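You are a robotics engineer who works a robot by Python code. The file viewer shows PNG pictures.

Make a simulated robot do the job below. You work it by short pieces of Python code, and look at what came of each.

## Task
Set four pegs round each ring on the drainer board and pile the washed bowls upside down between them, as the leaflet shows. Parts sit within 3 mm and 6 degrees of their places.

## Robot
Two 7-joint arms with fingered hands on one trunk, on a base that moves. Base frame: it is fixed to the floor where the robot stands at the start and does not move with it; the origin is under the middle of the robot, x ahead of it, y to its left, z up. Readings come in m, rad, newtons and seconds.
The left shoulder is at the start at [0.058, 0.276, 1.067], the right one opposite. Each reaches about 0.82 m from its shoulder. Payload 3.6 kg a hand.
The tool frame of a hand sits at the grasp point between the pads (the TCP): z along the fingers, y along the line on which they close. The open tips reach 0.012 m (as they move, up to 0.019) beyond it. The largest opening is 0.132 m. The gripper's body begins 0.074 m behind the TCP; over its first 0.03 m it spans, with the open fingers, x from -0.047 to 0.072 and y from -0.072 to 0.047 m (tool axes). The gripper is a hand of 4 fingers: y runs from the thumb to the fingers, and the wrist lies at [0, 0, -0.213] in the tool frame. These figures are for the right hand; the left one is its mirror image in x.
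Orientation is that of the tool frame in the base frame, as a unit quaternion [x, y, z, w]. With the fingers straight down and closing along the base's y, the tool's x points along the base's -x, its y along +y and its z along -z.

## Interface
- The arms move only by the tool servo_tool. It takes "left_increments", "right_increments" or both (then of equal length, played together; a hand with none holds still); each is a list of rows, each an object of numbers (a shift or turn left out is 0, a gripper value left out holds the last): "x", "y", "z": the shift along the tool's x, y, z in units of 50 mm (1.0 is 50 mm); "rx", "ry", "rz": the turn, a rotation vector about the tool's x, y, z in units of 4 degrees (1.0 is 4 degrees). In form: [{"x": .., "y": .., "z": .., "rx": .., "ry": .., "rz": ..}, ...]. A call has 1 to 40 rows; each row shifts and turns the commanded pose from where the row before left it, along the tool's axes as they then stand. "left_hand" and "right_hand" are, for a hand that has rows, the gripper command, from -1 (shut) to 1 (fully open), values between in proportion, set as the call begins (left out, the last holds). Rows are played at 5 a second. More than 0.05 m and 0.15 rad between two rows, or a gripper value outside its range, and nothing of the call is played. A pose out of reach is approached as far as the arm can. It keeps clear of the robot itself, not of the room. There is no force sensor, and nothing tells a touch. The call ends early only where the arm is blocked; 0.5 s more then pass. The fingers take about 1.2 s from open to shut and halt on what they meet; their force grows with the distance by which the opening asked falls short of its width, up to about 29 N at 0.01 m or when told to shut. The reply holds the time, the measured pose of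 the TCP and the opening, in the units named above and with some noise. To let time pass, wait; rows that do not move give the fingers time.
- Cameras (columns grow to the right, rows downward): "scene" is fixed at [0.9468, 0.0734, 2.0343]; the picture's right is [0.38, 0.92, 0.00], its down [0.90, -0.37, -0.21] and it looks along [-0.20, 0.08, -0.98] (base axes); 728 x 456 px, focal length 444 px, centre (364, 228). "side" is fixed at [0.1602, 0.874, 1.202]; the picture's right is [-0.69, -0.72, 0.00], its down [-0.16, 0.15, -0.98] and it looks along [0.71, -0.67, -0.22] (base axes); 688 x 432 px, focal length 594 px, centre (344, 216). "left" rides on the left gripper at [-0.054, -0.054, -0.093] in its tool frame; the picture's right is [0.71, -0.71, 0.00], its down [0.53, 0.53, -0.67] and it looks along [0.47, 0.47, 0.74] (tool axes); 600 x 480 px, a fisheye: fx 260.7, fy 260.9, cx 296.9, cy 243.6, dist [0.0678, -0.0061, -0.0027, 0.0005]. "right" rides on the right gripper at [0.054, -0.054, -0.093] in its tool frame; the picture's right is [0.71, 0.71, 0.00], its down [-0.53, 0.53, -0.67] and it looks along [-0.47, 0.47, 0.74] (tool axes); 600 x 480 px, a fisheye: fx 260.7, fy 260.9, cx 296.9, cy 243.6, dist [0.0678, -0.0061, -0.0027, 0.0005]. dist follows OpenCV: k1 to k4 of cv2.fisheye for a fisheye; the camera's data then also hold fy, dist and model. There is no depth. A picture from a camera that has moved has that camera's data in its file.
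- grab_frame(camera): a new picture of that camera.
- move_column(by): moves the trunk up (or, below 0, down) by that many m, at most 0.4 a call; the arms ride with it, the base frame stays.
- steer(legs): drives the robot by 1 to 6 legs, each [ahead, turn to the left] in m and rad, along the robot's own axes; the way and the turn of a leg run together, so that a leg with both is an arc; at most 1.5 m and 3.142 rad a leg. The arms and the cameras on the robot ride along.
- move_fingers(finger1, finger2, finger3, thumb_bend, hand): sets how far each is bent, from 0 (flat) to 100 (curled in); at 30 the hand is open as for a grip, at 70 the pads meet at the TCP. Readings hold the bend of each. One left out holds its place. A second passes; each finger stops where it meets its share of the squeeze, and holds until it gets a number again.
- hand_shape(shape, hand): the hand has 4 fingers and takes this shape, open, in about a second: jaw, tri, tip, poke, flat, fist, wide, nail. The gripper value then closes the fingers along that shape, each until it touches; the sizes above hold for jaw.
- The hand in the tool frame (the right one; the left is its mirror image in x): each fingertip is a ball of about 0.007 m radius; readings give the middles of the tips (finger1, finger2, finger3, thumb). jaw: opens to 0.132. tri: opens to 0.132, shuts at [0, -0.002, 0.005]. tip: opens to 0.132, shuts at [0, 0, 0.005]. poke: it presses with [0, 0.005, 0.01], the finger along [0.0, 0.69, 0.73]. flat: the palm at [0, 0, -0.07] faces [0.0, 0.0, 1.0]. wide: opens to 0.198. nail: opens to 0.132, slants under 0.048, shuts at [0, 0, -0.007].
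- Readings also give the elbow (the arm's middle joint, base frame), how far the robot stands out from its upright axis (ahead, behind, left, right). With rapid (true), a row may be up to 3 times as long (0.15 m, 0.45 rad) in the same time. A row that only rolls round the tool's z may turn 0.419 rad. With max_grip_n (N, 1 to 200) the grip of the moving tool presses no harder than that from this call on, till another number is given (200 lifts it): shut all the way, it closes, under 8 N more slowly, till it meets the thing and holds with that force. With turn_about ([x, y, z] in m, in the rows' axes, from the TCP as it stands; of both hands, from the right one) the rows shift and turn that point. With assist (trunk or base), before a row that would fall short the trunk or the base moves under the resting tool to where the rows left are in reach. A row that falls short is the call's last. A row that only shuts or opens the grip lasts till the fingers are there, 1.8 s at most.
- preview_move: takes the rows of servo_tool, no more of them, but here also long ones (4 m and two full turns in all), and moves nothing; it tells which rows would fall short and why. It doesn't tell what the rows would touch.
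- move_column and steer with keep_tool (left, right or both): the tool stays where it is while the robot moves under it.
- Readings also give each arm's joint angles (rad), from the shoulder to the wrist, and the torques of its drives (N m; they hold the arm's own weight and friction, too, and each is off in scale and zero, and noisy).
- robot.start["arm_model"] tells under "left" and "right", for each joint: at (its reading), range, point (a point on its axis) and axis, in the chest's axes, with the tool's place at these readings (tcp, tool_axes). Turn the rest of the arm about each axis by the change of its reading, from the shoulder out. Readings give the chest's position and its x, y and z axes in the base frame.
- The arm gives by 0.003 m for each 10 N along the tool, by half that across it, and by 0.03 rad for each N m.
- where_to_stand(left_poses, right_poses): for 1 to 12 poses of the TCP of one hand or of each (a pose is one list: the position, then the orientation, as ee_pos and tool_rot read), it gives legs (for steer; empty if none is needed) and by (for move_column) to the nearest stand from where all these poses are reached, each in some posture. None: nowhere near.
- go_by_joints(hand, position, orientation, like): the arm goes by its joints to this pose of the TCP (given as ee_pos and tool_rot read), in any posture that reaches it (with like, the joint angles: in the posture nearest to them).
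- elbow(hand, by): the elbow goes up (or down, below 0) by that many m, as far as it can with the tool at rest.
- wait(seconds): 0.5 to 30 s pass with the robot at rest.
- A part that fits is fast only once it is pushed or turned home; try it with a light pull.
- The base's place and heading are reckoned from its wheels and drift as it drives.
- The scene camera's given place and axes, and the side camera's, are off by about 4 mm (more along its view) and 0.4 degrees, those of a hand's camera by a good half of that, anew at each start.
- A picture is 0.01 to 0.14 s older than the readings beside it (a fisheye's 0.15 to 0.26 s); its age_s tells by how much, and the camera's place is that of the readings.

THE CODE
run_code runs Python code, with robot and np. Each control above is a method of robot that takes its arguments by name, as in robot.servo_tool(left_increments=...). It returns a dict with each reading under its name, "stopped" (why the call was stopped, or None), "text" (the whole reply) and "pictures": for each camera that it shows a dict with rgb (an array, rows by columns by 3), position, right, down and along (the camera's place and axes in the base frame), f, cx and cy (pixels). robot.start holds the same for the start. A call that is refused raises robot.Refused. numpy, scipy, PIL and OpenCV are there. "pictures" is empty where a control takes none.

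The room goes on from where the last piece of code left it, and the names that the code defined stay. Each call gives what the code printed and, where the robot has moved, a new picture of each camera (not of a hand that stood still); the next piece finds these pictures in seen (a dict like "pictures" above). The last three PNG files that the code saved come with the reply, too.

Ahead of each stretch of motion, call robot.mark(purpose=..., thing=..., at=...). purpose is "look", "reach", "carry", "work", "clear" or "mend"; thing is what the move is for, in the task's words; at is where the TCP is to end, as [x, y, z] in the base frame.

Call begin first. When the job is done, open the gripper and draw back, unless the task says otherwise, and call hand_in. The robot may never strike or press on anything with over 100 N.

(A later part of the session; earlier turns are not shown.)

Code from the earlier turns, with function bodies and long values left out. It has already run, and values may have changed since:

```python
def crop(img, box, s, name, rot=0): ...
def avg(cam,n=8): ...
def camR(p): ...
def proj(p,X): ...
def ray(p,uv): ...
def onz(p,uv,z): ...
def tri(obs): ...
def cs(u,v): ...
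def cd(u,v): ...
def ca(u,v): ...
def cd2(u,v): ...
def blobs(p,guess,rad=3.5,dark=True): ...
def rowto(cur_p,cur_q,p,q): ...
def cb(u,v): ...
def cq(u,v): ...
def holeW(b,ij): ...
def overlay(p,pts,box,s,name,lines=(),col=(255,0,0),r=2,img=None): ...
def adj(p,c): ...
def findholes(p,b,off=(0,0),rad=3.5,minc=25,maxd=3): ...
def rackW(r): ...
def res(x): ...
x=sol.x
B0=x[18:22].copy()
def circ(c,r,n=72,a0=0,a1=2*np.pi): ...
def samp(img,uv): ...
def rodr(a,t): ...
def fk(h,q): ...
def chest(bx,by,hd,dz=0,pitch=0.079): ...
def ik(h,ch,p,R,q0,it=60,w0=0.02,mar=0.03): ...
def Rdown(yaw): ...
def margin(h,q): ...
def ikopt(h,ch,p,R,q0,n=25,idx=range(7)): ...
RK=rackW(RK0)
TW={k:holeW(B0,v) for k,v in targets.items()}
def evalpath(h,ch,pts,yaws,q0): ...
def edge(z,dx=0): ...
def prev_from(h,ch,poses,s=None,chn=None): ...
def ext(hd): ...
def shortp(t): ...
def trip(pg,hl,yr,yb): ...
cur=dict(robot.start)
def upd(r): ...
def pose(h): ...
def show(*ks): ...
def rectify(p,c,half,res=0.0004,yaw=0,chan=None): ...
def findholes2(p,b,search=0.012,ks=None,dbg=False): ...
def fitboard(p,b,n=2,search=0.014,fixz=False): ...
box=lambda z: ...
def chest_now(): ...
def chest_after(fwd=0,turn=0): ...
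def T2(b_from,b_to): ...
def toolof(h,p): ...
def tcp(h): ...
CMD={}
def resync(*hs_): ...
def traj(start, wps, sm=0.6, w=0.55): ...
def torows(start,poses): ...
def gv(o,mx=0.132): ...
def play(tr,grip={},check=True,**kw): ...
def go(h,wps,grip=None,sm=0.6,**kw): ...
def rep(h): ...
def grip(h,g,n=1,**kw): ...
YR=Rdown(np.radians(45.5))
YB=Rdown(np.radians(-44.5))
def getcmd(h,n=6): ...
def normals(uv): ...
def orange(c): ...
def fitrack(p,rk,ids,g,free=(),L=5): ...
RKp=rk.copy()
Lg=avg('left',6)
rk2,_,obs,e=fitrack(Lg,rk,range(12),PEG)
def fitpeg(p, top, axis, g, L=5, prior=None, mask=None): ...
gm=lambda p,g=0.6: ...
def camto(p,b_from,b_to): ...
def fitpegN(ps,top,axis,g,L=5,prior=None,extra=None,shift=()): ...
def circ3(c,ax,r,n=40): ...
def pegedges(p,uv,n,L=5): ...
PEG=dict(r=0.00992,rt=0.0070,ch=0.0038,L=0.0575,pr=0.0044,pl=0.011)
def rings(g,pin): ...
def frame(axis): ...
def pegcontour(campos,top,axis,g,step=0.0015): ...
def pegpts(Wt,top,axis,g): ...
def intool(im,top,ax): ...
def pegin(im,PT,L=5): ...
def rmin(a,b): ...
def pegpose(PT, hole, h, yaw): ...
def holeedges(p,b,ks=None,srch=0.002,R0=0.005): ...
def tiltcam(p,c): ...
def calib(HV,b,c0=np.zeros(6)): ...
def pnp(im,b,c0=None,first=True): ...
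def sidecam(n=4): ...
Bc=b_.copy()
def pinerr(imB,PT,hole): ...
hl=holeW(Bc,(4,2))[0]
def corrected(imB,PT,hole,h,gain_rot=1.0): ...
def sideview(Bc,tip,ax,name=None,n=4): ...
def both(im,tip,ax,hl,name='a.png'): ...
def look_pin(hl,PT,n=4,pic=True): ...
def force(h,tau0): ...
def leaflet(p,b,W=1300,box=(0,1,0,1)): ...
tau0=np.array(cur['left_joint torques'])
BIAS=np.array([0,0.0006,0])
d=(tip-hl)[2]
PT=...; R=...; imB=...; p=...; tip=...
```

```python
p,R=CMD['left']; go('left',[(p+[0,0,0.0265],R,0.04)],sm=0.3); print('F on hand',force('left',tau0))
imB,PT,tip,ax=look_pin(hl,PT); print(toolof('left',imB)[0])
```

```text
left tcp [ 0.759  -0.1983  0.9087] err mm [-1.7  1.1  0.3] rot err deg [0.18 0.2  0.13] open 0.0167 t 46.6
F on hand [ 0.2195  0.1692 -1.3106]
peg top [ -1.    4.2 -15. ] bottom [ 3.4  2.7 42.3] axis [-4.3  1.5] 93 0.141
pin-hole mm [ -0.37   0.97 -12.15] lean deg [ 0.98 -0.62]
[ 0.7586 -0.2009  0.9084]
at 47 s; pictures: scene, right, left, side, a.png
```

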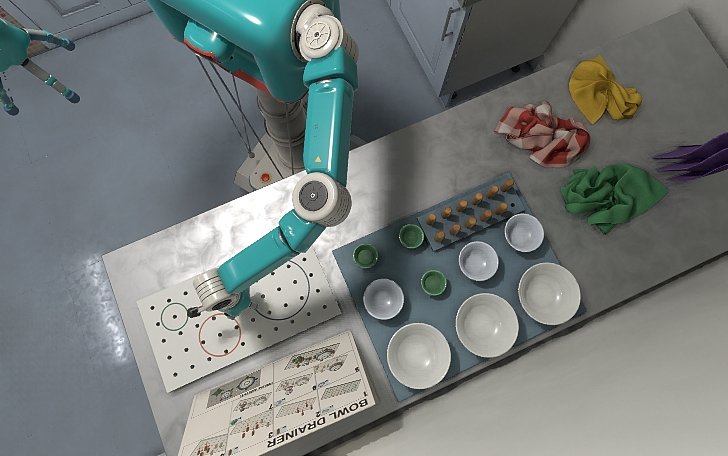

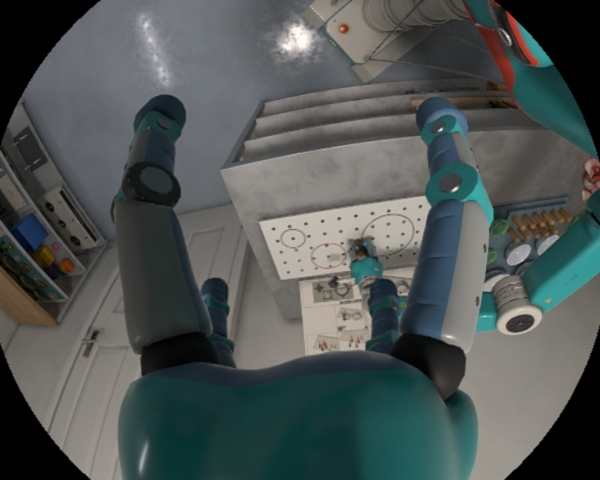

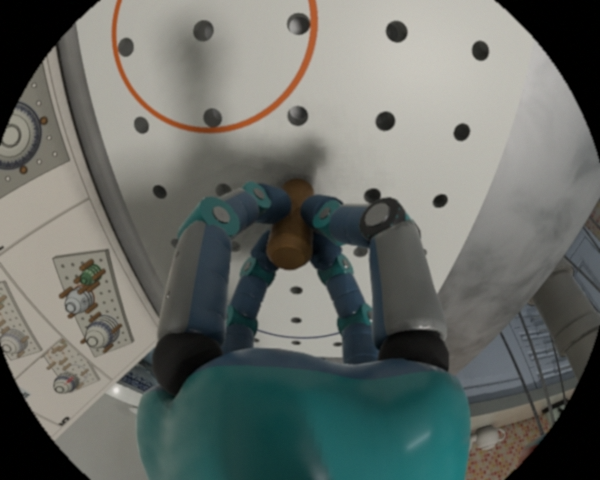

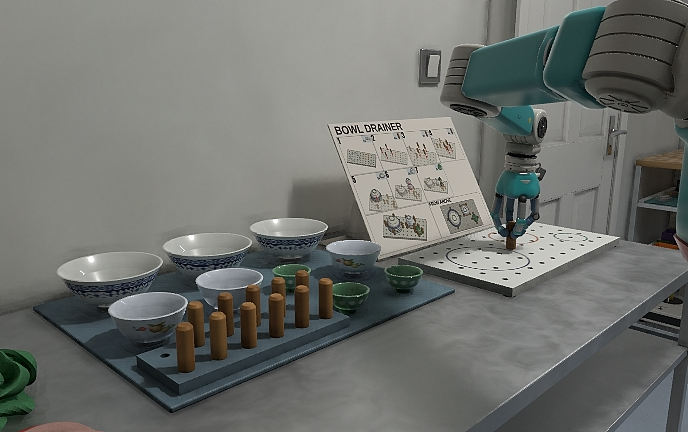

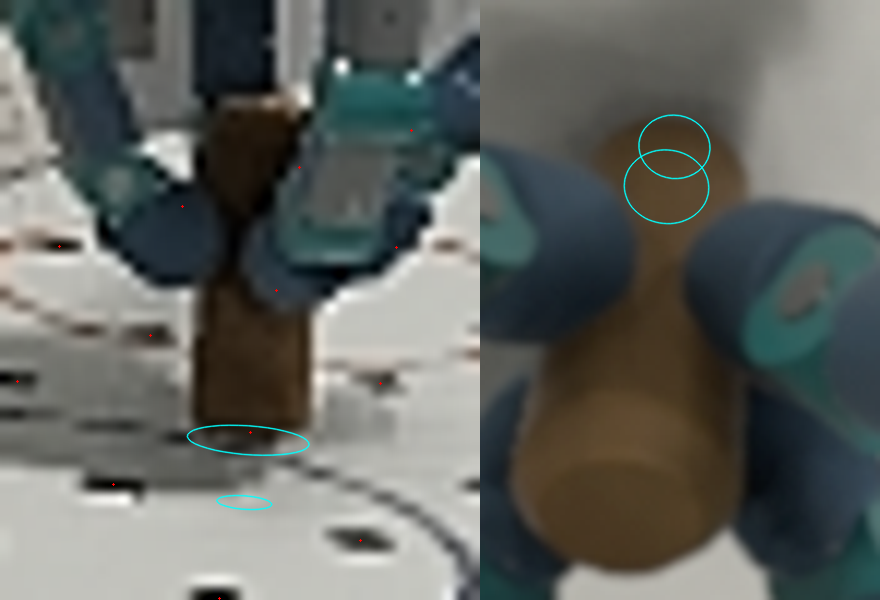

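```python
p,R=CMD['left']; go('left',[(p+[0,0,0.003],R,0.02)],sm=0.2); print('F on hand',force('left',tau0))
imB,PT,tip,ax=look_pin(hl,PT); print(toolof('left',imB)[0])
```

```text
left tcp [ 0.7592 -0.1986  0.9126] err mm [-1.5  0.8  1.2] rot err deg [0.17 0.2  0.26] open 0.0167 t 47.2
F on hand [ 0.0401  0.94   -0.4896]
peg top [ -1.    4.  -15.1] bottom [ 3.3  2.9 42.2] axis [-4.3  1.2] 94 0.159
pin-hole mm [-0.43  0.79 -8.21] lean deg [ 0.76 -0.81]
[ 0.7584 -0.2012  0.9122]
at 47 s; pictures: scene, left, side, a.png
```

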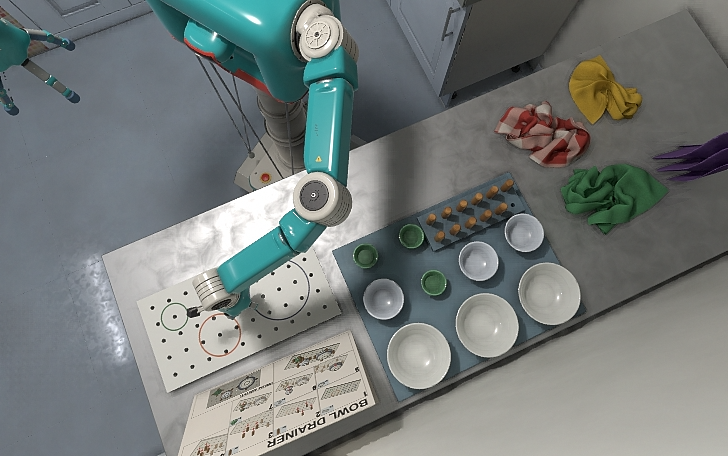

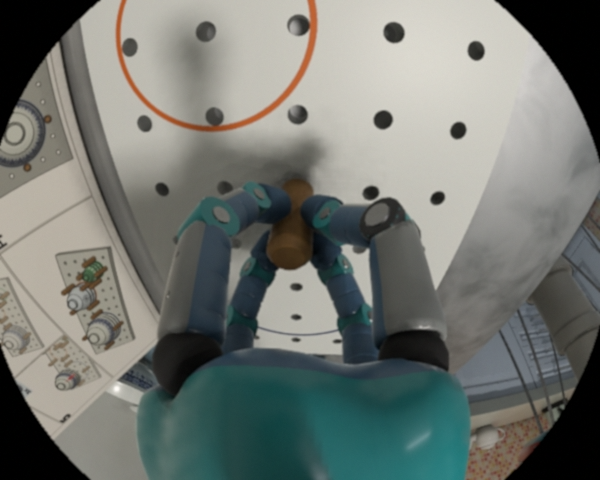

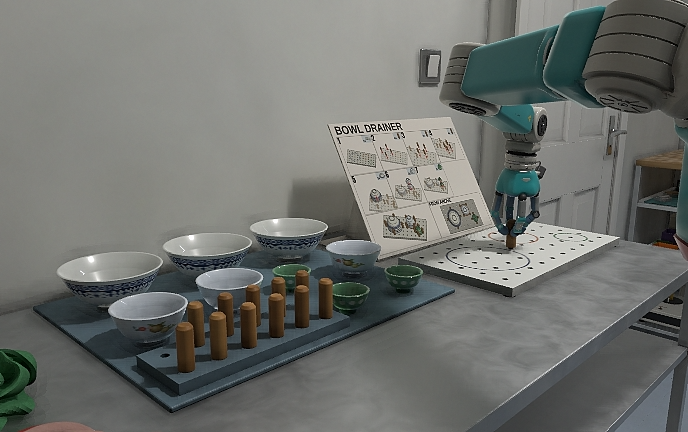

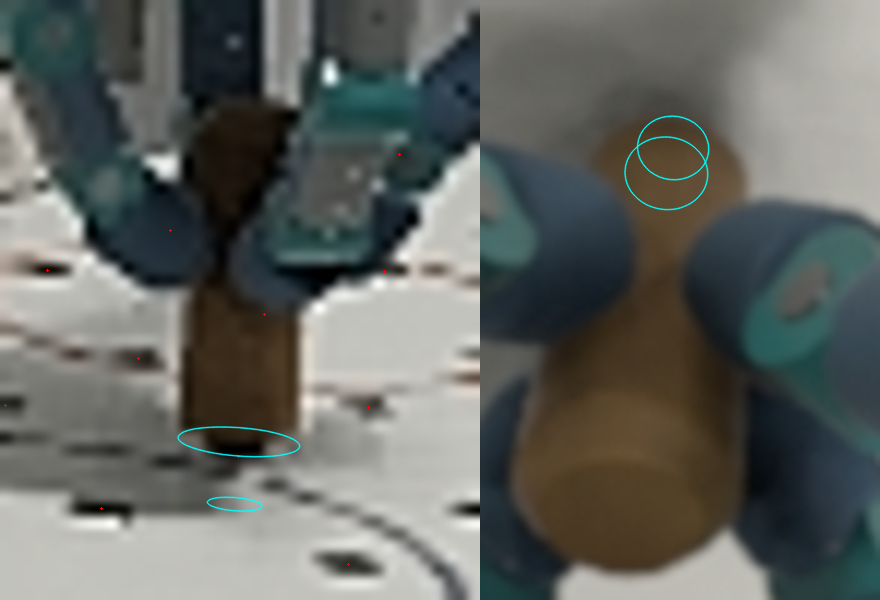

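```python
robot.mark(purpose='work',thing='peg',at=[float(hl[0]),float(hl[1]),0.905])
p,R=CMD['left']; go('left',[(p+[0,0,-0.010],R,0.02)],sm=0.3); print('F',force('left',tau0))
OPEN=gv(0.042); AIM=np.array([0.0009,0.0022,0])
left_in_rack=set(range(11))
def release():
    p,R=CMD['left']; robot.mark(purpose='clear',thing='peg',at=[float(p[0]),float(p[1]),0.98])
    play({'left':[(p+[0,0,0.002],R),(p+[0,0,0.003],R),(p+[0,0,0.003],R)]},{'left':OPEN}); print('open',cur['left_opening'])
def grasp_pose(i,R=None):
    R=YR if R is None else R; pg=rackW(RKp)[i]; return np.r_[(pg-R@AIM)[:2],0.9135],R
def to_rack(i,dry=False,via=None):
    p,R=CMD['left']; g,Rg=grasp_pose(i)
    mid=np.array([0.82,(p[1]+g[1])/2,0.985]) if via is None else np.array(via); Rm=Rdown(0)
    w=[(np.r_[p[:2],0.975],R,0.1),(mid,Rm,0.22),(np.r_[g[:2],0.975],Rg,0.22),(g,Rg,0.09)]
    if dry: return shortp(prev_from('left',chest_now(),[(a,b) for a,b,_ in w],s=cur))
    robot.mark(purpose='reach',thing='peg',at=[float(v) for v in g]); go('left',w)
release()
RKp=fitrack(Lg,rk2,range(12),PEG)[0]
for i in (10,5,4): print(i,to_rack(i,True))
```

```text
left tcp [ 0.7581 -0.2001  0.9072] err mm [-2.7 -0.6  5.8] rot err deg [-0.04 -0.01  0.28] open 0.0167 t 48.1
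F [0.1361 1.7554 8.4787]
open 0.042
10 OK
5 OK
4 OK
at 49 s; pictures: scene, left, side
```

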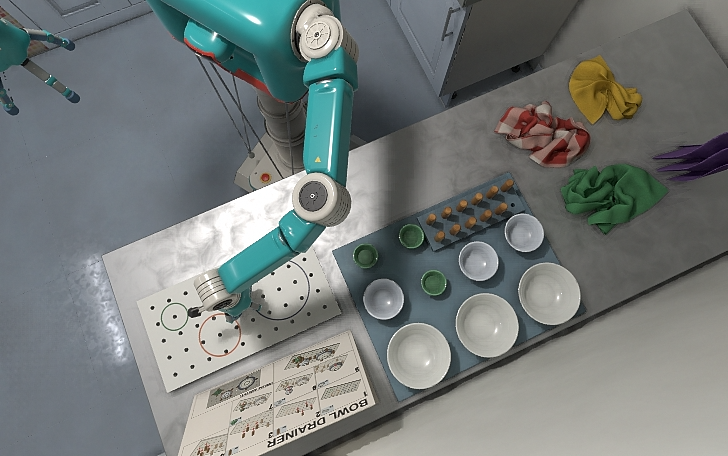

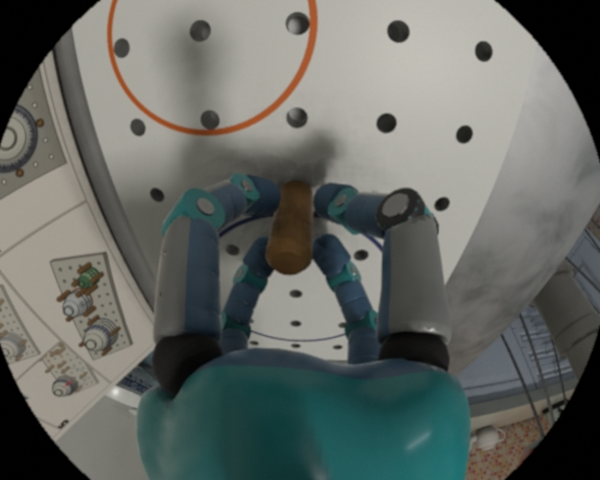

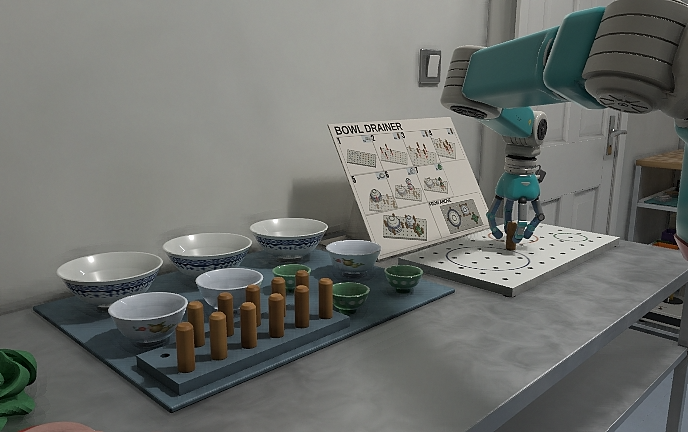

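```python
def rack_look(i,n=3):
    global RKp
    im=avg('left',n); r_,_,obs,e=fitrack(im,RKp,sorted(left_in_rack),PEG)
    pt,Rt=toolof('left',im); top=rackW(r_)[i]; d=Rt.T@(top-pt); 
    err=(top-Rt@AIM-pt)*[1,1,0]; print('peg in tool mm',(d*1e3).round(1),'move mm',(err*1e3).round(1),'fit',round(e,3),r_); return err,d,r_
to_rack(5); show('left_joint angles'); err,d,r_=rack_look(5)
```

```text
left tcp [0.7558 0.5491 0.9132] err mm [-0.5  0.8 -0.3] rot err deg [ 0.1  -0.07 -0.02] open 0.0427 t 55.1
left_joint angles [1.169, 2.272, -2.522, 1.424, -0.529, 0.674, -1.183]
peg in tool mm [  0.9   1.3 -13.1] move mm [ 0.6 -0.6  0. ] fit 0.196 [0.7559 0.3244 0.9263 0.0077]
at 55 s; pictures: scene, left, side
```

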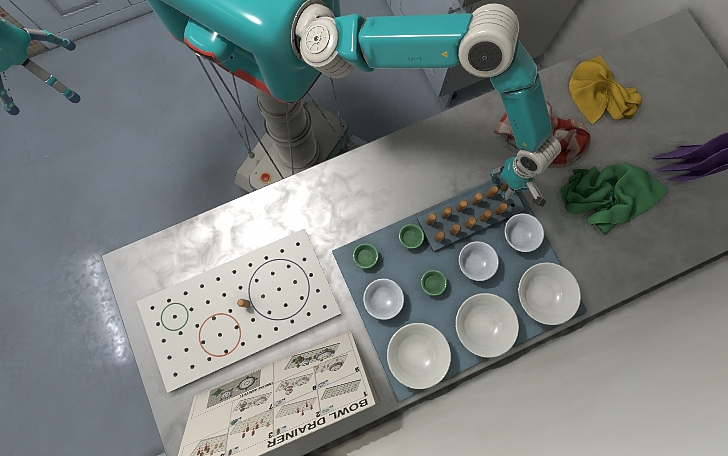

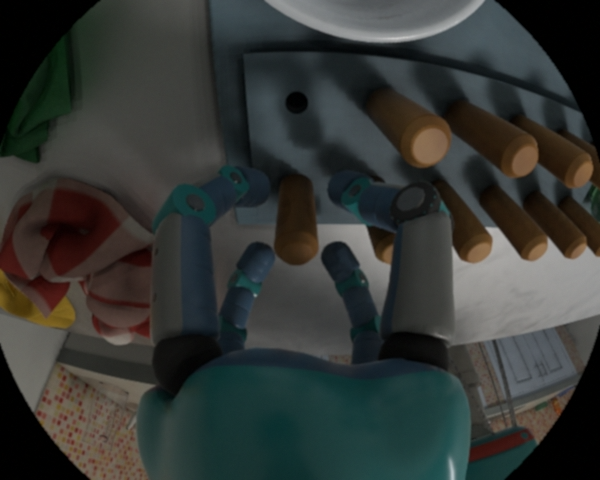

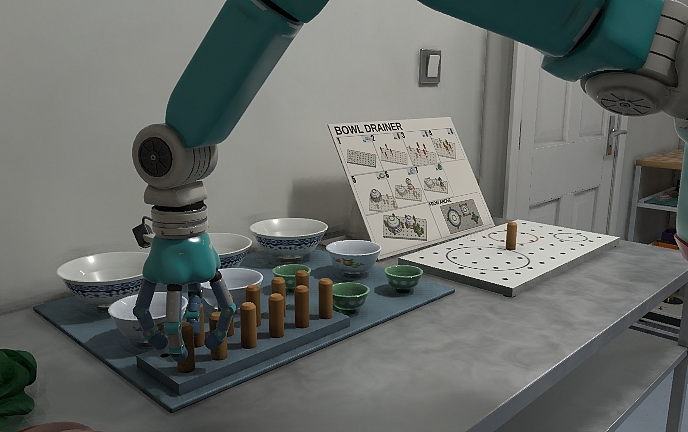

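```python
PT0=dict(top=np.array([0.0012,0.0026,-0.014]),ax=np.array([0,0,-1.]))
def pick_carry(i,ij,yaw=-44.5,via=None):
    global hl,PT,imB,tip,ax,tau0
    grip('left',-1.0); left_in_rack.discard(i)
    im=avg('left',3); pt,Rt=toolof('left',im); PT,_=pegin(im,PT0)
    hl=holeW(Bc,ij)[0]; g,Rg=pegpose(PT0,hl,0.008,yaw); p,R=CMD['left']
    robot.mark(purpose='carry',thing='peg',at=[float(g[0]),float(g[1]),0.909])
    mid=np.array([0.82,(p[1]+g[1])/2,1.008]) if via is None else np.array(via)
    go('left',[(p+[0,0,0.014],R,0.05),(np.r_[p[:2],1.008],R,0.12),(mid,Rdown(np.radians((45.5+yaw)/2)),0.22),(np.r_[g[:2],1.005],Rg,0.22),(g+[0,0,0.015],Rg,0.11),(g,Rg,0.05)])
    imB,PT,tip,ax=look_pin(hl,PT,pic=False)
def align(tol=0.0008,maxit=4):
    global imB,PT,tip,ax
    for it in range(maxit):
        e=tip-hl-BIAS; lean=np.degrees(np.linalg.norm(ax[:2]))
        if np.linalg.norm(e[:2])<tol and lean<1.6 and e[2]<0.006: return True
        tgt=hl+BIAS+np.r_[e[:2]*0.15,0]
        p,R=corrected(imB,PT,tgt,min(0.003,max(e[2]-0.0007,0.0015)),0.85 if lean>0.8 else 0)
        go('left',[(p,R,0.025)],sm=0.3); imB,PT,tip,ax=look_pin(hl,PT,pic=False)
    e=tip-hl-BIAS; return np.linalg.norm(e[:2])<tol
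def insert():
    global imB,PT,tip,ax,tau0
    tau0=np.array(cur['left_joint torques']); d=(tip-hl)[2]; p,R=CMD['left']
    robot.mark(purpose='work',thing='peg',at=[float(hl[0]),float(hl[1]),0.909])
    go('left',[(p+[0,0,-d-0.003],R,0.015),(p+[0,0,-d-0.0128-0.004],R,0.025)],sm=0.3); print('F',force('left',tau0).round(1))
    imB,PT,tip,ax=look_pin(hl,PT,pic=False); return (tip-hl)[2]<-0.0108
pick_carry(5,(2,4))
```

```text
left tcp [0.7555 0.5492 0.9133] err mm [-0.8  1.  -0.2] rot err deg [ 0.12 -0.08 -0.01] open 0.0181 t 57.0
peg top [  2.1  -1.7 -16.4] bottom [ 1.8  0.6 41.1] axis [ 0.4 -2.2] 30 0.217
left tcp [ 0.8486 -0.1097  0.9304] err mm [-0.5  0.9  0.7] rot err deg [ 0.02 -0.19  0.13] open 0.0183 t 63.8
peg top [  5.4  -0.3 -15.4] bottom [ 3.4  0.3 42.1] axis [ 2.  -0.7] 107 0.223
pin-hole mm [-3.98 -1.35 10.89] lean deg [-2.11  0.78]
at 64 s; pictures: scene, left, side
```

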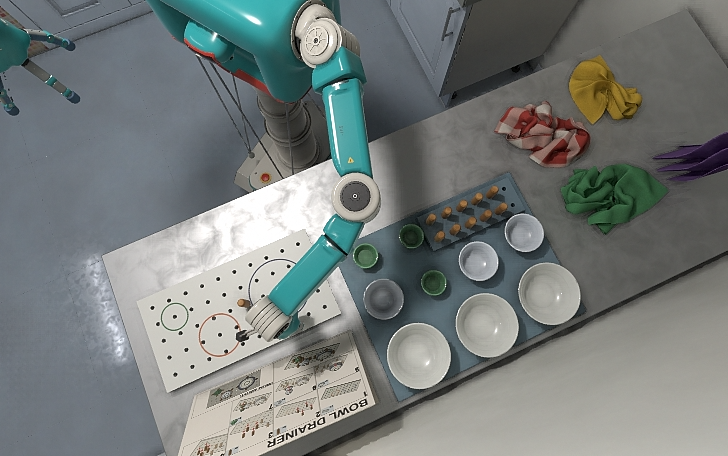

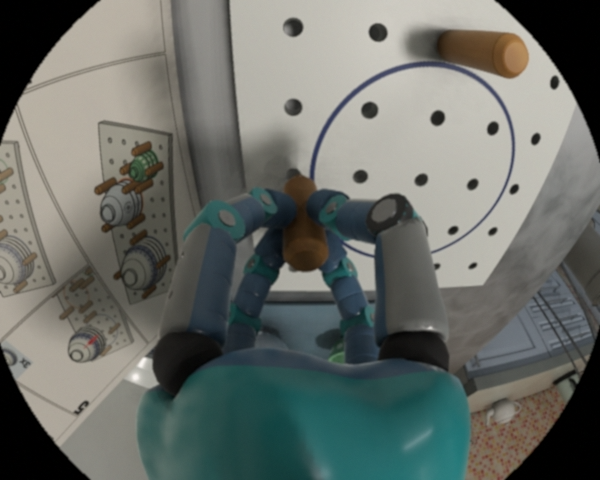

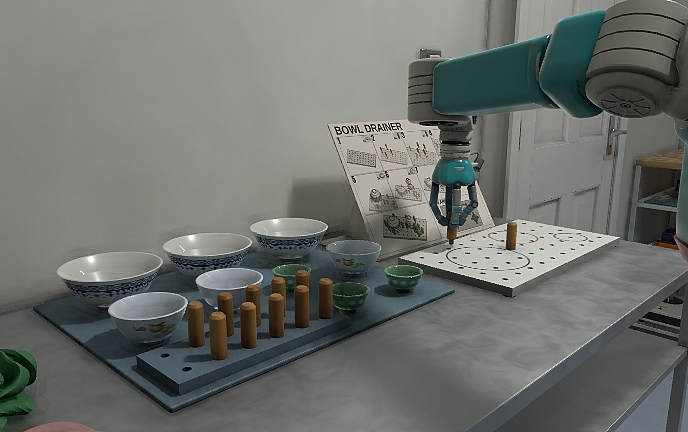

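```python
show('left_fingertips')
if align(): print('seated',insert())
both(imB,tip,ax,hl)
```

```text
left_fingertips [[-0.0112, 0.0004, 0.0037], [0.0001, 0.0118, 0.0047], [0.0146, -0.0006, 0.0037], [-0.0006, -0.0148, 0.0049]]
left tcp [ 0.8529 -0.1097  0.9226] err mm [-1.2 -0.1  0.9] rot err deg [ 0.28 -0.01  0.1 ] open 0.0186 t 65.1
peg top [  5.   -0.3 -15.4] bottom [ 3.8  0.4 42.1] axis [ 1.2 -0.7] 107 0.202
pin-hole mm [-1.57  0.15  3.59] lean deg [ 0.33 -0.66]
left tcp [ 0.8529 -0.1094  0.9225] err mm [-2.5 -0.2  1.5] rot err deg [ 0.29 -0.02  0.11] open 0.0186 t 66.0
peg top [  4.9  -0.4 -15.5] bottom [ 3.8  0.4 42. ] axis [ 1.1 -0.8] 110 0.214
pin-hole mm [-1.45  0.44  3.16] lean deg [ 0.32 -0.85]
left tcp [ 0.8542 -0.1075  0.9211] err mm [-2.2  0.9  0.8] rot err deg [0.42 0.05 0.08] open 0.0186 t 66.9
peg top [  4.8  -0.3 -15.6] bottom [ 3.9  0.4 41.9] axis [ 1.  -0.8] 101 0.195
pin-hole mm [0.08 1.39 1.93] lean deg [ 0.27 -0.23]
left tcp [ 0.8535 -0.1081  0.9066] err mm [-2.9  0.3  5. ] rot err deg [0.04 0.01 0.07] open 0.019 t 68.6
F [-1.  -0.2  7.9]
peg top [  4.9  -0.  -15.6] bottom [ 4.1  0.7 41.9] axis [ 0.8 -0.7] 111 0.152
pin-hole mm [  0.02   1.07 -12.05] lean deg [ 0.34 -0.14]
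seated True
at 69 s; pictures: scene, left, side, a.png
```

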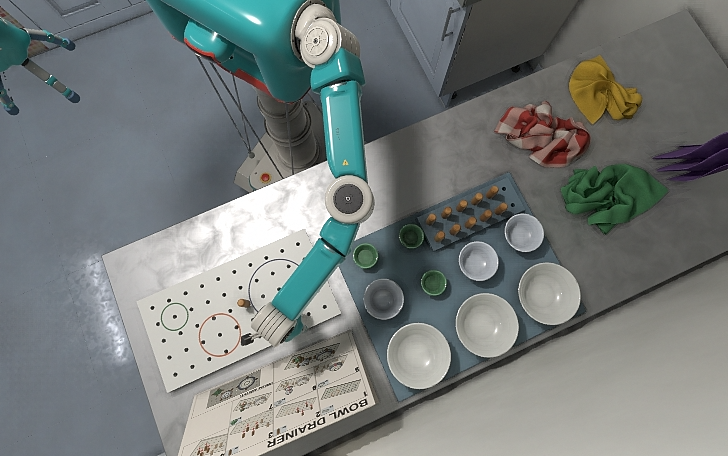

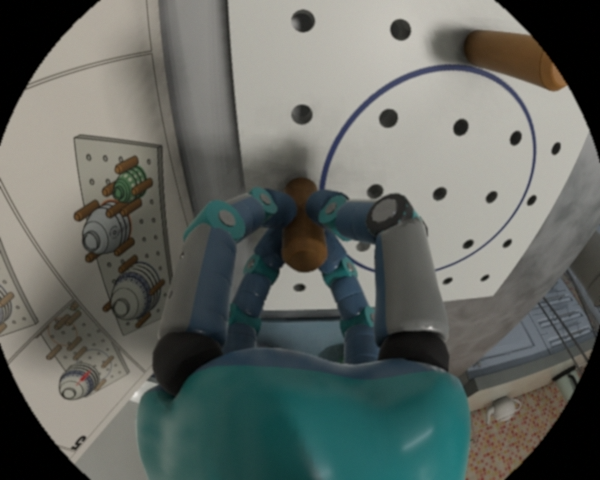

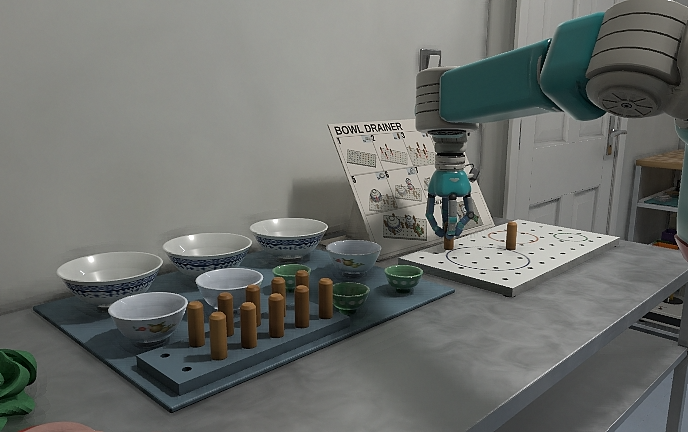

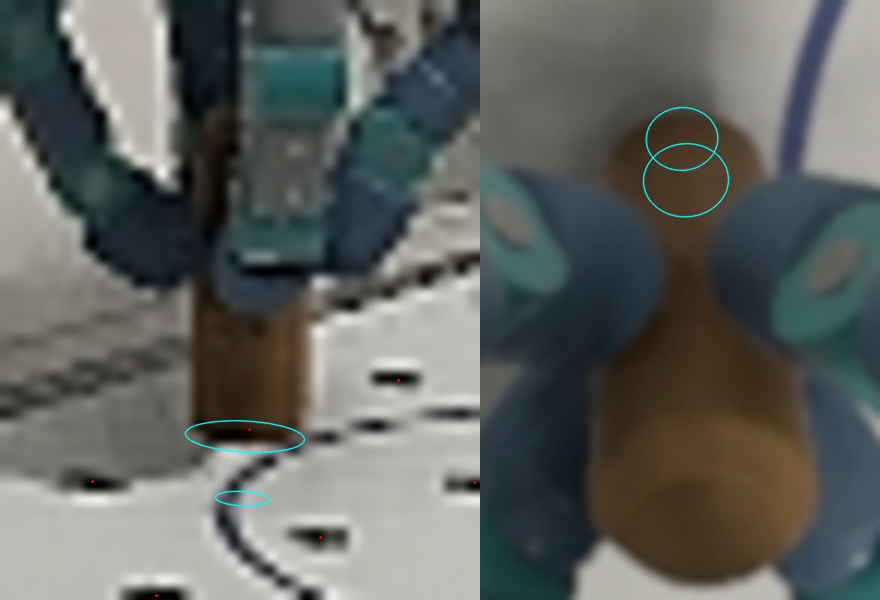

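```python
BIAS=np.array([0,0.0008,0])
def centre_on(i):
    for _ in range(2):
        err,d,r_=rack_look(i)
        if np.linalg.norm(err)<0.0015: return
        if np.linalg.norm(err)>0.009: raise RuntimeError('rack far off')
        p,R=CMD['left']; go('left',[(p+err*0.9,R,0.02)],sm=0.3)
def do_peg(i,ij,yaw=-44.5,v1=None,v2=None):
    to_rack(i,via=v1); show('left_joint angles'); centre_on(i); pick_carry(i,ij,yaw,via=v2)
    if not align(0.001): raise RuntimeError('not aligned')
    if not insert(): raise RuntimeError('not seated')
    print('SEATED',ij)
release(); do_peg(10,(2,0))
```

```text
open 0.0433
left tcp [0.8059 0.5042 0.9136] err mm [-0.8  0.5  0.1] rot err deg [-0.21 -0.06 -0.05] open 0.0427 t 75.0
left_joint angles [0.801, 2.096, -2.201, 1.381, -0.318, 0.681, -1.19]
peg in tool mm [  0.9   1.  -10.8] move mm [ 0.8 -0.8  0. ] fit 0.15 [0.756  0.3239 0.9244 0.0086]
left tcp [0.8059 0.5043 0.914 ] err mm [-0.7  0.6  0.5] rot err deg [-0.18 -0.09 -0.03] open 0.0166 t 76.9
peg top [  1.5  -0.3 -12.9] bottom [ 2.6  2.1 44.5] axis [-1.1 -2.4] 73 0.211
left tcp [ 0.6687 -0.1105  0.9316] err mm [-0.4  1.2  1.9] rot err deg [-0.23  0.19  0.19] open 0.0173 t 82.8
peg top [  0.5  -0.1 -12.8] bottom [ 1.8  1.2 44.6] axis [-1.3 -1.3] 108 0.149
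pin-hole mm [-2.7  -2.08  8.96] lean deg [ 0.27 -1.6 ]
left tcp [ 0.6712 -0.107   0.926 ] err mm [0.1 1.  2.3] rot err deg [0.25 0.09 0.03] open 0.0173 t 83.9
peg top [  0.6   0.  -12.9] bottom [ 1.8  1.2 44.6] axis [-1.2 -1.1] 110 0.134
pin-hole mm [0.05 0.6  3.65] lean deg [-0.15 -0.44]
left tcp [ 0.6702 -0.1082  0.9086] err mm [-0.9 -0.2  5.2] rot err deg [-0.11 -0.13 -0.03] open 0.018 t 85.8
F [ 2.  -0.2  8.5]
peg top [  0.6   0.3 -13.1] bottom [ 2.   1.2 44.3] axis [-1.4 -0.9] 104 0.143
pin-hole mm [ -0.67   0.38 -12.69] lean deg [ 0.02 -0.23]
SEATED (2, 0)
at 86 s; pictures: scene, left, side
```

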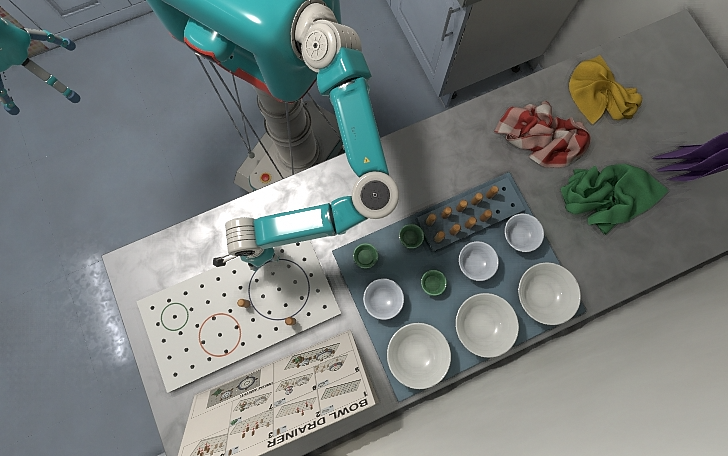

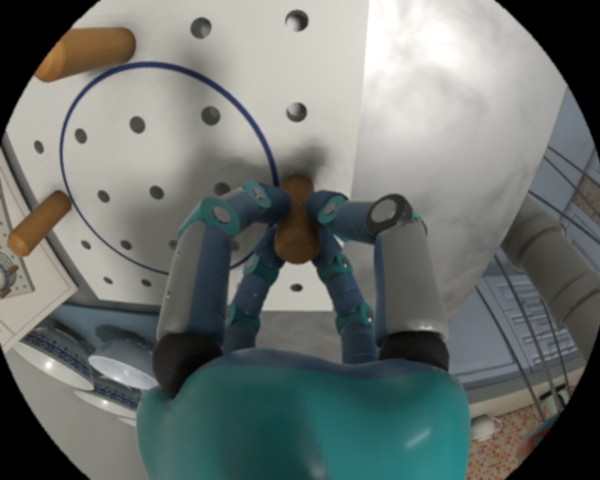

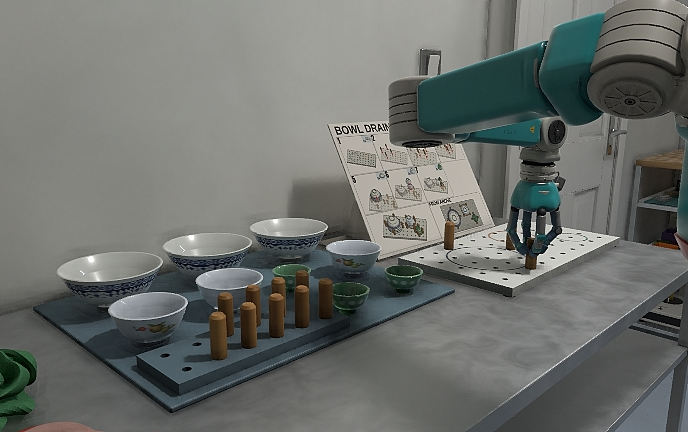

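```python
FF=np.array([0.0028,0.0024,-0.0015])
_pegpose0=pegpose
def pegpose(PT,hole,h,yaw):
    p,R=_pegpose0(PT,hole,h,yaw); return p+FF,R
release(); do_peg(4,(0,2))
```

```text
open 0.0408
left tcp [0.7554 0.5048 0.9148] err mm [-1.2  1.5  1.3] rot err deg [-0.12  0.2  -0.01] open 0.0414 t 92.1
left_joint angles [0.764, 2.211, -2.192, 1.593, -0.396, 0.565, -1.164]
peg in tool mm [ 1.2  0.5 -9.6] move mm [ 1.  -1.4  0. ] fit 0.169 [0.7556 0.3243 0.9244 0.0076]
left tcp [0.7566 0.5033 0.9149] err mm [-1.   1.3  1.4] rot err deg [-0.07  0.08  0.08] open 0.0414 t 93.6
peg in tool mm [  1.    1.4 -12. ] move mm [ 0.5 -0.6  0. ] fit 0.164 [0.7567 0.3236 0.9269 0.0098]
left tcp [0.7564 0.5032 0.9149] err mm [-1.2  1.2  1.4] rot err deg [-0.08  0.1   0.08] open 0.0135 t 95.1
peg top [  1.8   4.4 -11.8] bottom [ 1.4  3.4 45.6] axis [0.4 1. ] 106 0.156
left tcp [ 0.7596 -0.0193  0.9288] err mm [-1.7 -0.5  0.6] rot err deg [ 0.04 -0.18  0.17] open 0.0123 t 101.0
peg top [  0.1   6.1 -12.4] bottom [ 3.2  4.7 45. ] axis [-3.   1.4] 102 0.169
pin-hole mm [0.3  3.97 6.03] lean deg [ 2.95 -1.21]
left tcp [ 0.7557 -0.0192  0.9256] err mm [-2.9  1.3  0.4] rot err deg [0.09 0.29 0.18] open 0.0122 t 102.1
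peg top [  0.6   6.3 -12.1] bottom [ 3.1  4.7 45.3] axis [-2.5  1.5] 104 0.188
pin-hole mm [-1.15  2.64  3.29] lean deg [0.63 0.23]
left tcp [ 0.7577 -0.0217  0.9259] err mm [-1.9  0.3  1.4] rot err deg [0.13 0.28 0.2 ] open 0.0122 t 103.0
peg top [  0.3   5.7 -12.6] bottom [ 3.1  4.7 44.9] axis [-2.8  1.1] 94 0.126
pin-hole mm [ 0.84 -0.47  3.15] lean deg [ 0.47 -0.29]
left tcp [ 0.7573 -0.0196  0.9252] err mm [-1.6  1.3  1.4] rot err deg [0.07 0.26 0.23] open 0.0122 t 103.9
peg top [  0.3   5.7 -12.6] bottom [ 3.   4.7 44.8] axis [-2.7  1. ] 97 0.187
pin-hole mm [0.95 1.32 3.12] lean deg [ 0.39 -0.25]
left tcp [ 0.7564 -0.0198  0.9253] err mm [-1.6  1.5  2.2] rot err deg [0.05 0.35 0.24] open 0.0121 t 104.8
peg top [  0.9   6.  -12.1] bottom [ 3.   4.7 45.3] axis [-2.1  1.3] 98 0.14
pin-hole mm [0.67 1.05 1.67] lean deg [0.18 0.33]
left tcp [ 0.7566 -0.0204  0.9099] err mm [-1.4  1.   5.3] rot err deg [0.01 0.15 0.17] open 0.0121 t 106.5
F [ 0.1 -0.3  6.8]
peg top [  0.6   5.7 -12.9] bottom [ 3.1  4.7 44.5] axis [-2.5  1. ] 99 0.237
pin-hole mm [ -0.39   0.58 -13.21] lean deg [ 0.11 -0.14]
SEATED (0, 2)
at 107 s; pictures: scene, left, side
```

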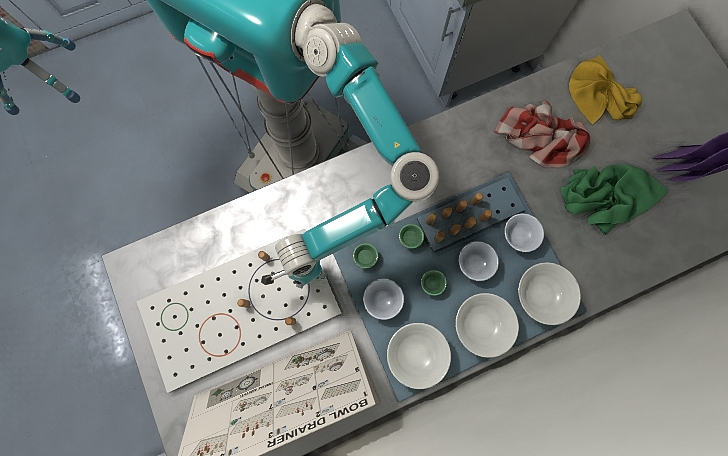

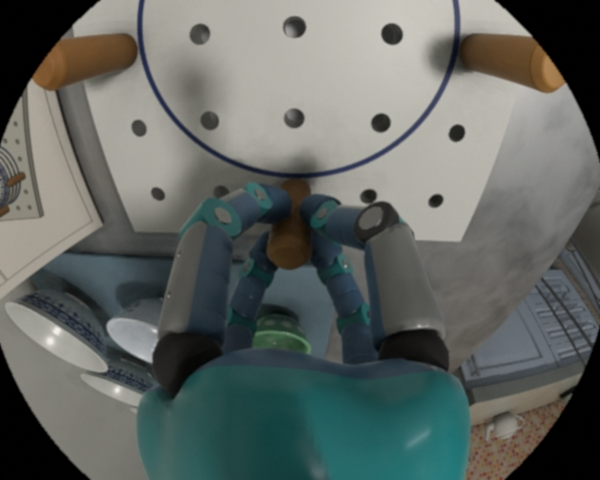

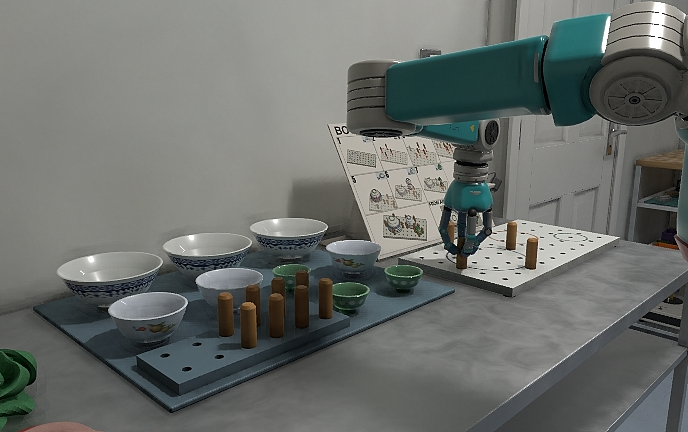

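```python
release(); p,R=CMD['left']
go('left',[(np.r_[p[:2],0.97],R,0.1),([0.77,0.03,1.0],YB,0.15)])
def truebase(b=None):
    b=Bc if b is None else b; c,R=chest_now(); h=np.arctan2(R[1,0],R[0,0])+B0[3]-b[3]; return np.r_[T2(b,B0)(c)[0][:2],h]
def chestmap(x_,y_,h):
    c,R=chest_now(); h0=np.arctan2(R[1,0],R[0,0]); return np.array([x_,y_,c[2]]),rodr([0,0,1],h-h0)@R
def clearance(x_,y_,h):
    cs_=np.array([[x_+np.cos(h)*a-np.sin(h)*b,y_+np.sin(h)*a+np.cos(h)*b] for a in(.245,-.25) for b in(.215,-.215)])
    return (0.485-0.0295*cs_[:,1]-cs_[:,0]).min()
tb=truebase(); print(tb,np.degrees(tb[2]),clearance(*tb)); show('left_joint angles','left_elbow')
def trip2(pg,hl_):
    mid=[0.82,(pg[1]+hl_[1])/2]; m=Rdown(0)
    return [([*mid,0.985],m),([*pg[:2],0.975],YR),([*pg[:2],0.914],YR),([*pg[:2],1.008],YR),([*mid,1.008],m),([*hl_[:2],1.005],YB),([*hl_[:2],0.905],YB),([*hl_[:2],0.975],YB)]
for hd,bx,by in ((-60,0.166,-0.08),(-55,0.157,-0.09),(-55,0.157,-0.11),(-64,0.176,-0.05)):
    ch=chestmap(bx,by,np.radians(hd)); print(hd,by,round(clearance(bx,by,np.radians(hd)),3))
    for i,h_ in ((1,TW['red'][3]),(3,TW['green'][1]),(9,TW['green'][3])):
        print('   ',i,shortp(prev_from('left',ch,trip2(RK[i],h_),s=cur)))
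```

```text
open 0.0423
left tcp [0.7675 0.03   1.0026] err mm [-2.5  0.   2.6] rot err deg [ 0.05 -0.05  0.21] open 0.0429 t 109.7
[ 0.1578  0.0919 -0.959 ] -54.94693127619055 0.010075909120154158
left_joint angles [0.749, 1.583, -0.785, 1.85, -1.515, 1.464, -0.892]
left_elbow [0.7056, 0.3125, 1.2434]
-60 -0.08 0.016
    1 OK
    3 OK
    9 OK
-55 -0.09 0.016
    1 OK
    3 OK
    9 OK
-55 -0.11 0.017
    1 OK
    3 OK
    9 OK
-64 -0.05 0.014
    1 OK
    3 OK
    9 OK
at 110 s; pictures: scene, left, side
```

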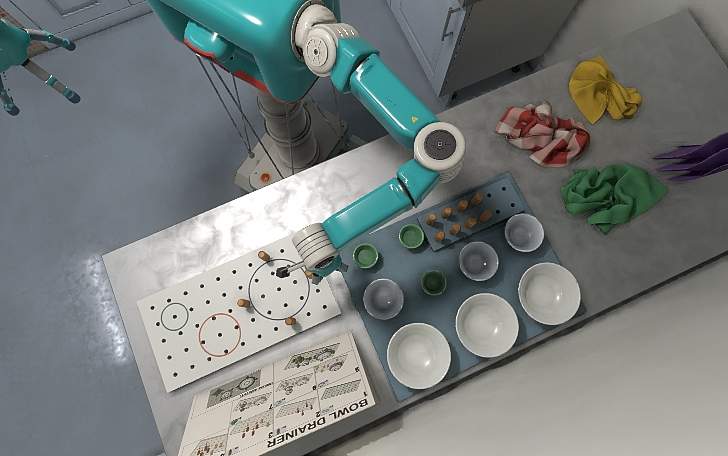

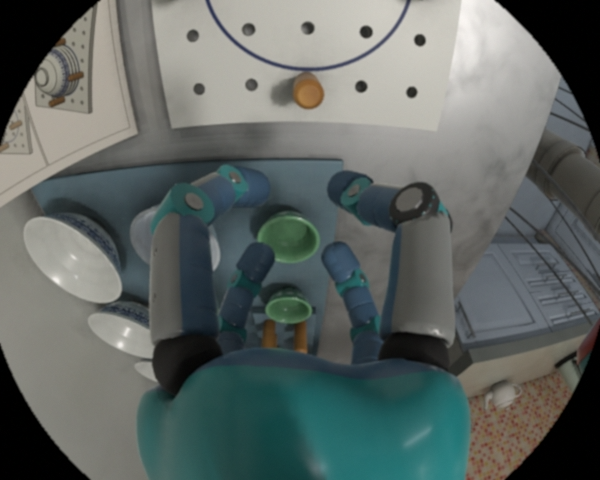

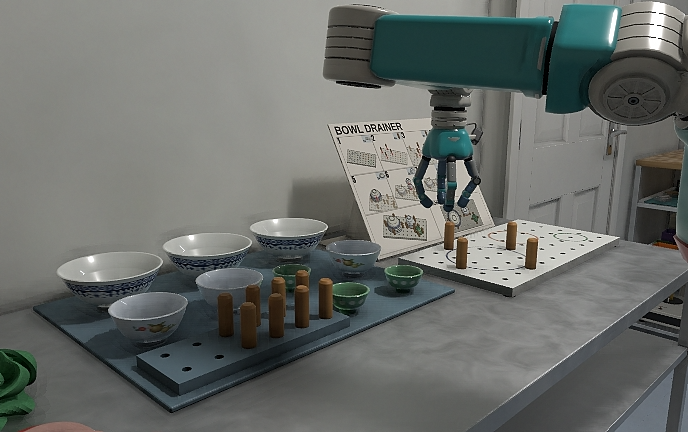

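```python
DP=0.03
def hv(h): return np.array([np.cos(h),np.sin(h)])
def simlegs(b,legs,n=20):
    piv=b[:2]+DP*hv(b[2]); h=b[2]; mc=1
    for a,t in legs:
        for k in range(n):
            piv=piv+a/n*hv(h+t/n/2); h+=t/n; o=piv-DP*hv(h); mc=min(mc,clearance(o[0],o[1],h))
    return np.r_[piv-DP*hv(h),h],mc
def drive(legs):
    global Bc
    b0=truebase(); exp,mc=simlegs(b0,legs); r=upd(robot.steer(legs=[[float(a),float(t)] for a,t in legs])); resync(); print('expected',exp,'min clearance',round(mc,3),'odometry',truebase()); return r
def localize(cams=('left','right'),search=0.016):
    global Bc
    out=[]
    for h in cams:
        im=avg(h,3); im=adj(im,CAL[h])
        try:
            b,n,e=fitboard(im,Bc,search=search); print(h,b,n,round(e,2))
            if n>=8 and e<0.5: out.append((n,b))
        except Exception as ex: print(h,'no fit',type(ex).__name__)
    if out:
        b=max(out,key=lambda o:o[0])[1] if len(out)==1 or True else None
        Bc=np.r_[b[:2],Bc[2],b[3]]
    tb=truebase(); print('base',tb,round(np.degrees(tb[2]),1),'clearance',round(clearance(*tb),3)); return tb
CAL={'left':np.array([0.0006,-0.002,-0.002,0.001,0.0075,-0.005]),'right':x[12:18].copy()}
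print(fitboard(adj(avg('left',3),CAL['left']),Bc),fitboard(adj(avg('right',3),CAL['right']),Bc),Bc)
legs=[[0,np.radians(-88.5)-tb[2]],[0.172,0]]; print(simlegs(tb,legs+[[0,np.radians(28.5)]]))
Bold=Bc.copy()
robot.mark(purpose='reach',thing='peg',at=[0.757,0.338,0.913])
drive(legs); tb=localize()
```

```text
(array([ 0.6704, -0.0177,  0.8678, -0.0019]), 9, np.float64(0.16320412041482033)) (array([ 0.6715, -0.0208,  0.871 ,  0.0031]), 33, np.float64(0.14042964773668645)) [ 0.6695 -0.019   0.8672  0.006 ]
(array([ 0.1645, -0.0786, -1.0472]), np.float64(0.011999906427457796))
expected [ 0.1787 -0.0746 -1.5446] min clearance 0.012 odometry [ 0.1744 -0.0759 -1.5552]
left [ 0.6714 -0.0238  0.8671 -0.0161] 17 0.23
right [ 0.6728 -0.0215  0.87   -0.0062] 21 0.16
base [ 0.1719 -0.0797 -1.5431] -88.4 clearance 0.1
at 113 s; pictures: scene, right, left, side
```

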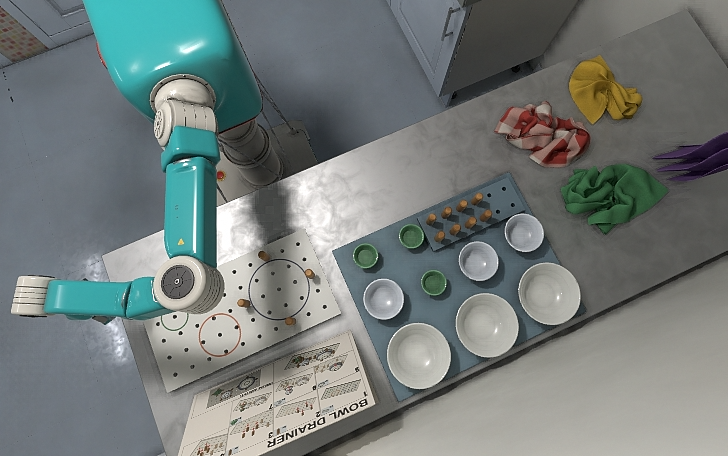

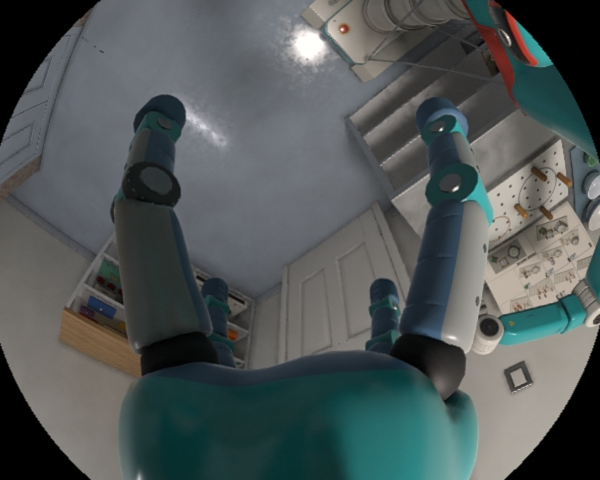

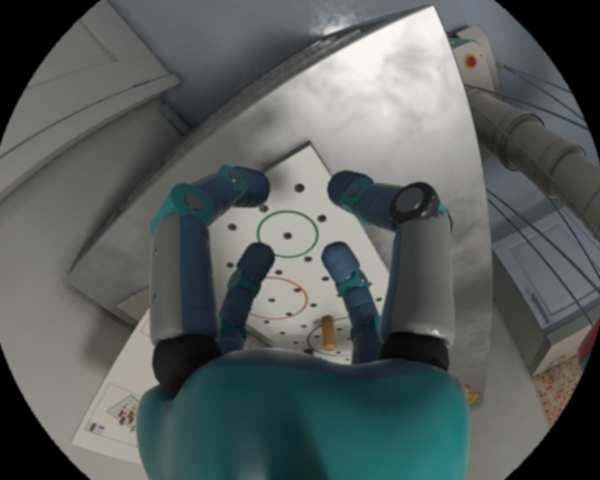

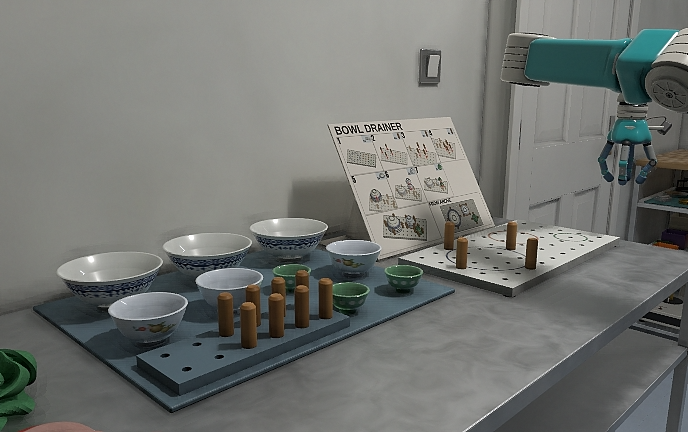

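```python
CAL['left']=np.array([0.0006,-0.002,-0.002,0.001,0.0017,0.0015])
drive([[0,np.radians(-61)-tb[2]]]); tb=localize()
im=avg('left',3); print('raw left',fitboard(im,Bc))
RKp=np.r_[T2(Bold,Bc)(RKp[:3])[0],RKp[3]+Bc[3]-Bold[3]]; print(RKp, T2(B0,Bc)(RK[0]))
```

```text
expected [ 0.1582 -0.0834 -1.0647] min clearance 0.026 odometry [ 0.1541 -0.0891 -1.0507]
left [ 0.6683 -0.0225  0.8676 -0.006 ] 17 0.26
right [ 0.6675 -0.0231  0.8722 -0.0079] 18 0.16
base [ 0.1594 -0.0882 -1.049 ] -60.1 clearance 0.023
raw left (array([ 0.6686, -0.0199,  0.8673, -0.0063]), 17, np.float64(0.26261636307844777))
[ 0.7587  0.3188  0.9276 -0.0058] [[0.7616 0.3187 0.9266]]
at 116 s; pictures: scene, right, left, side
```

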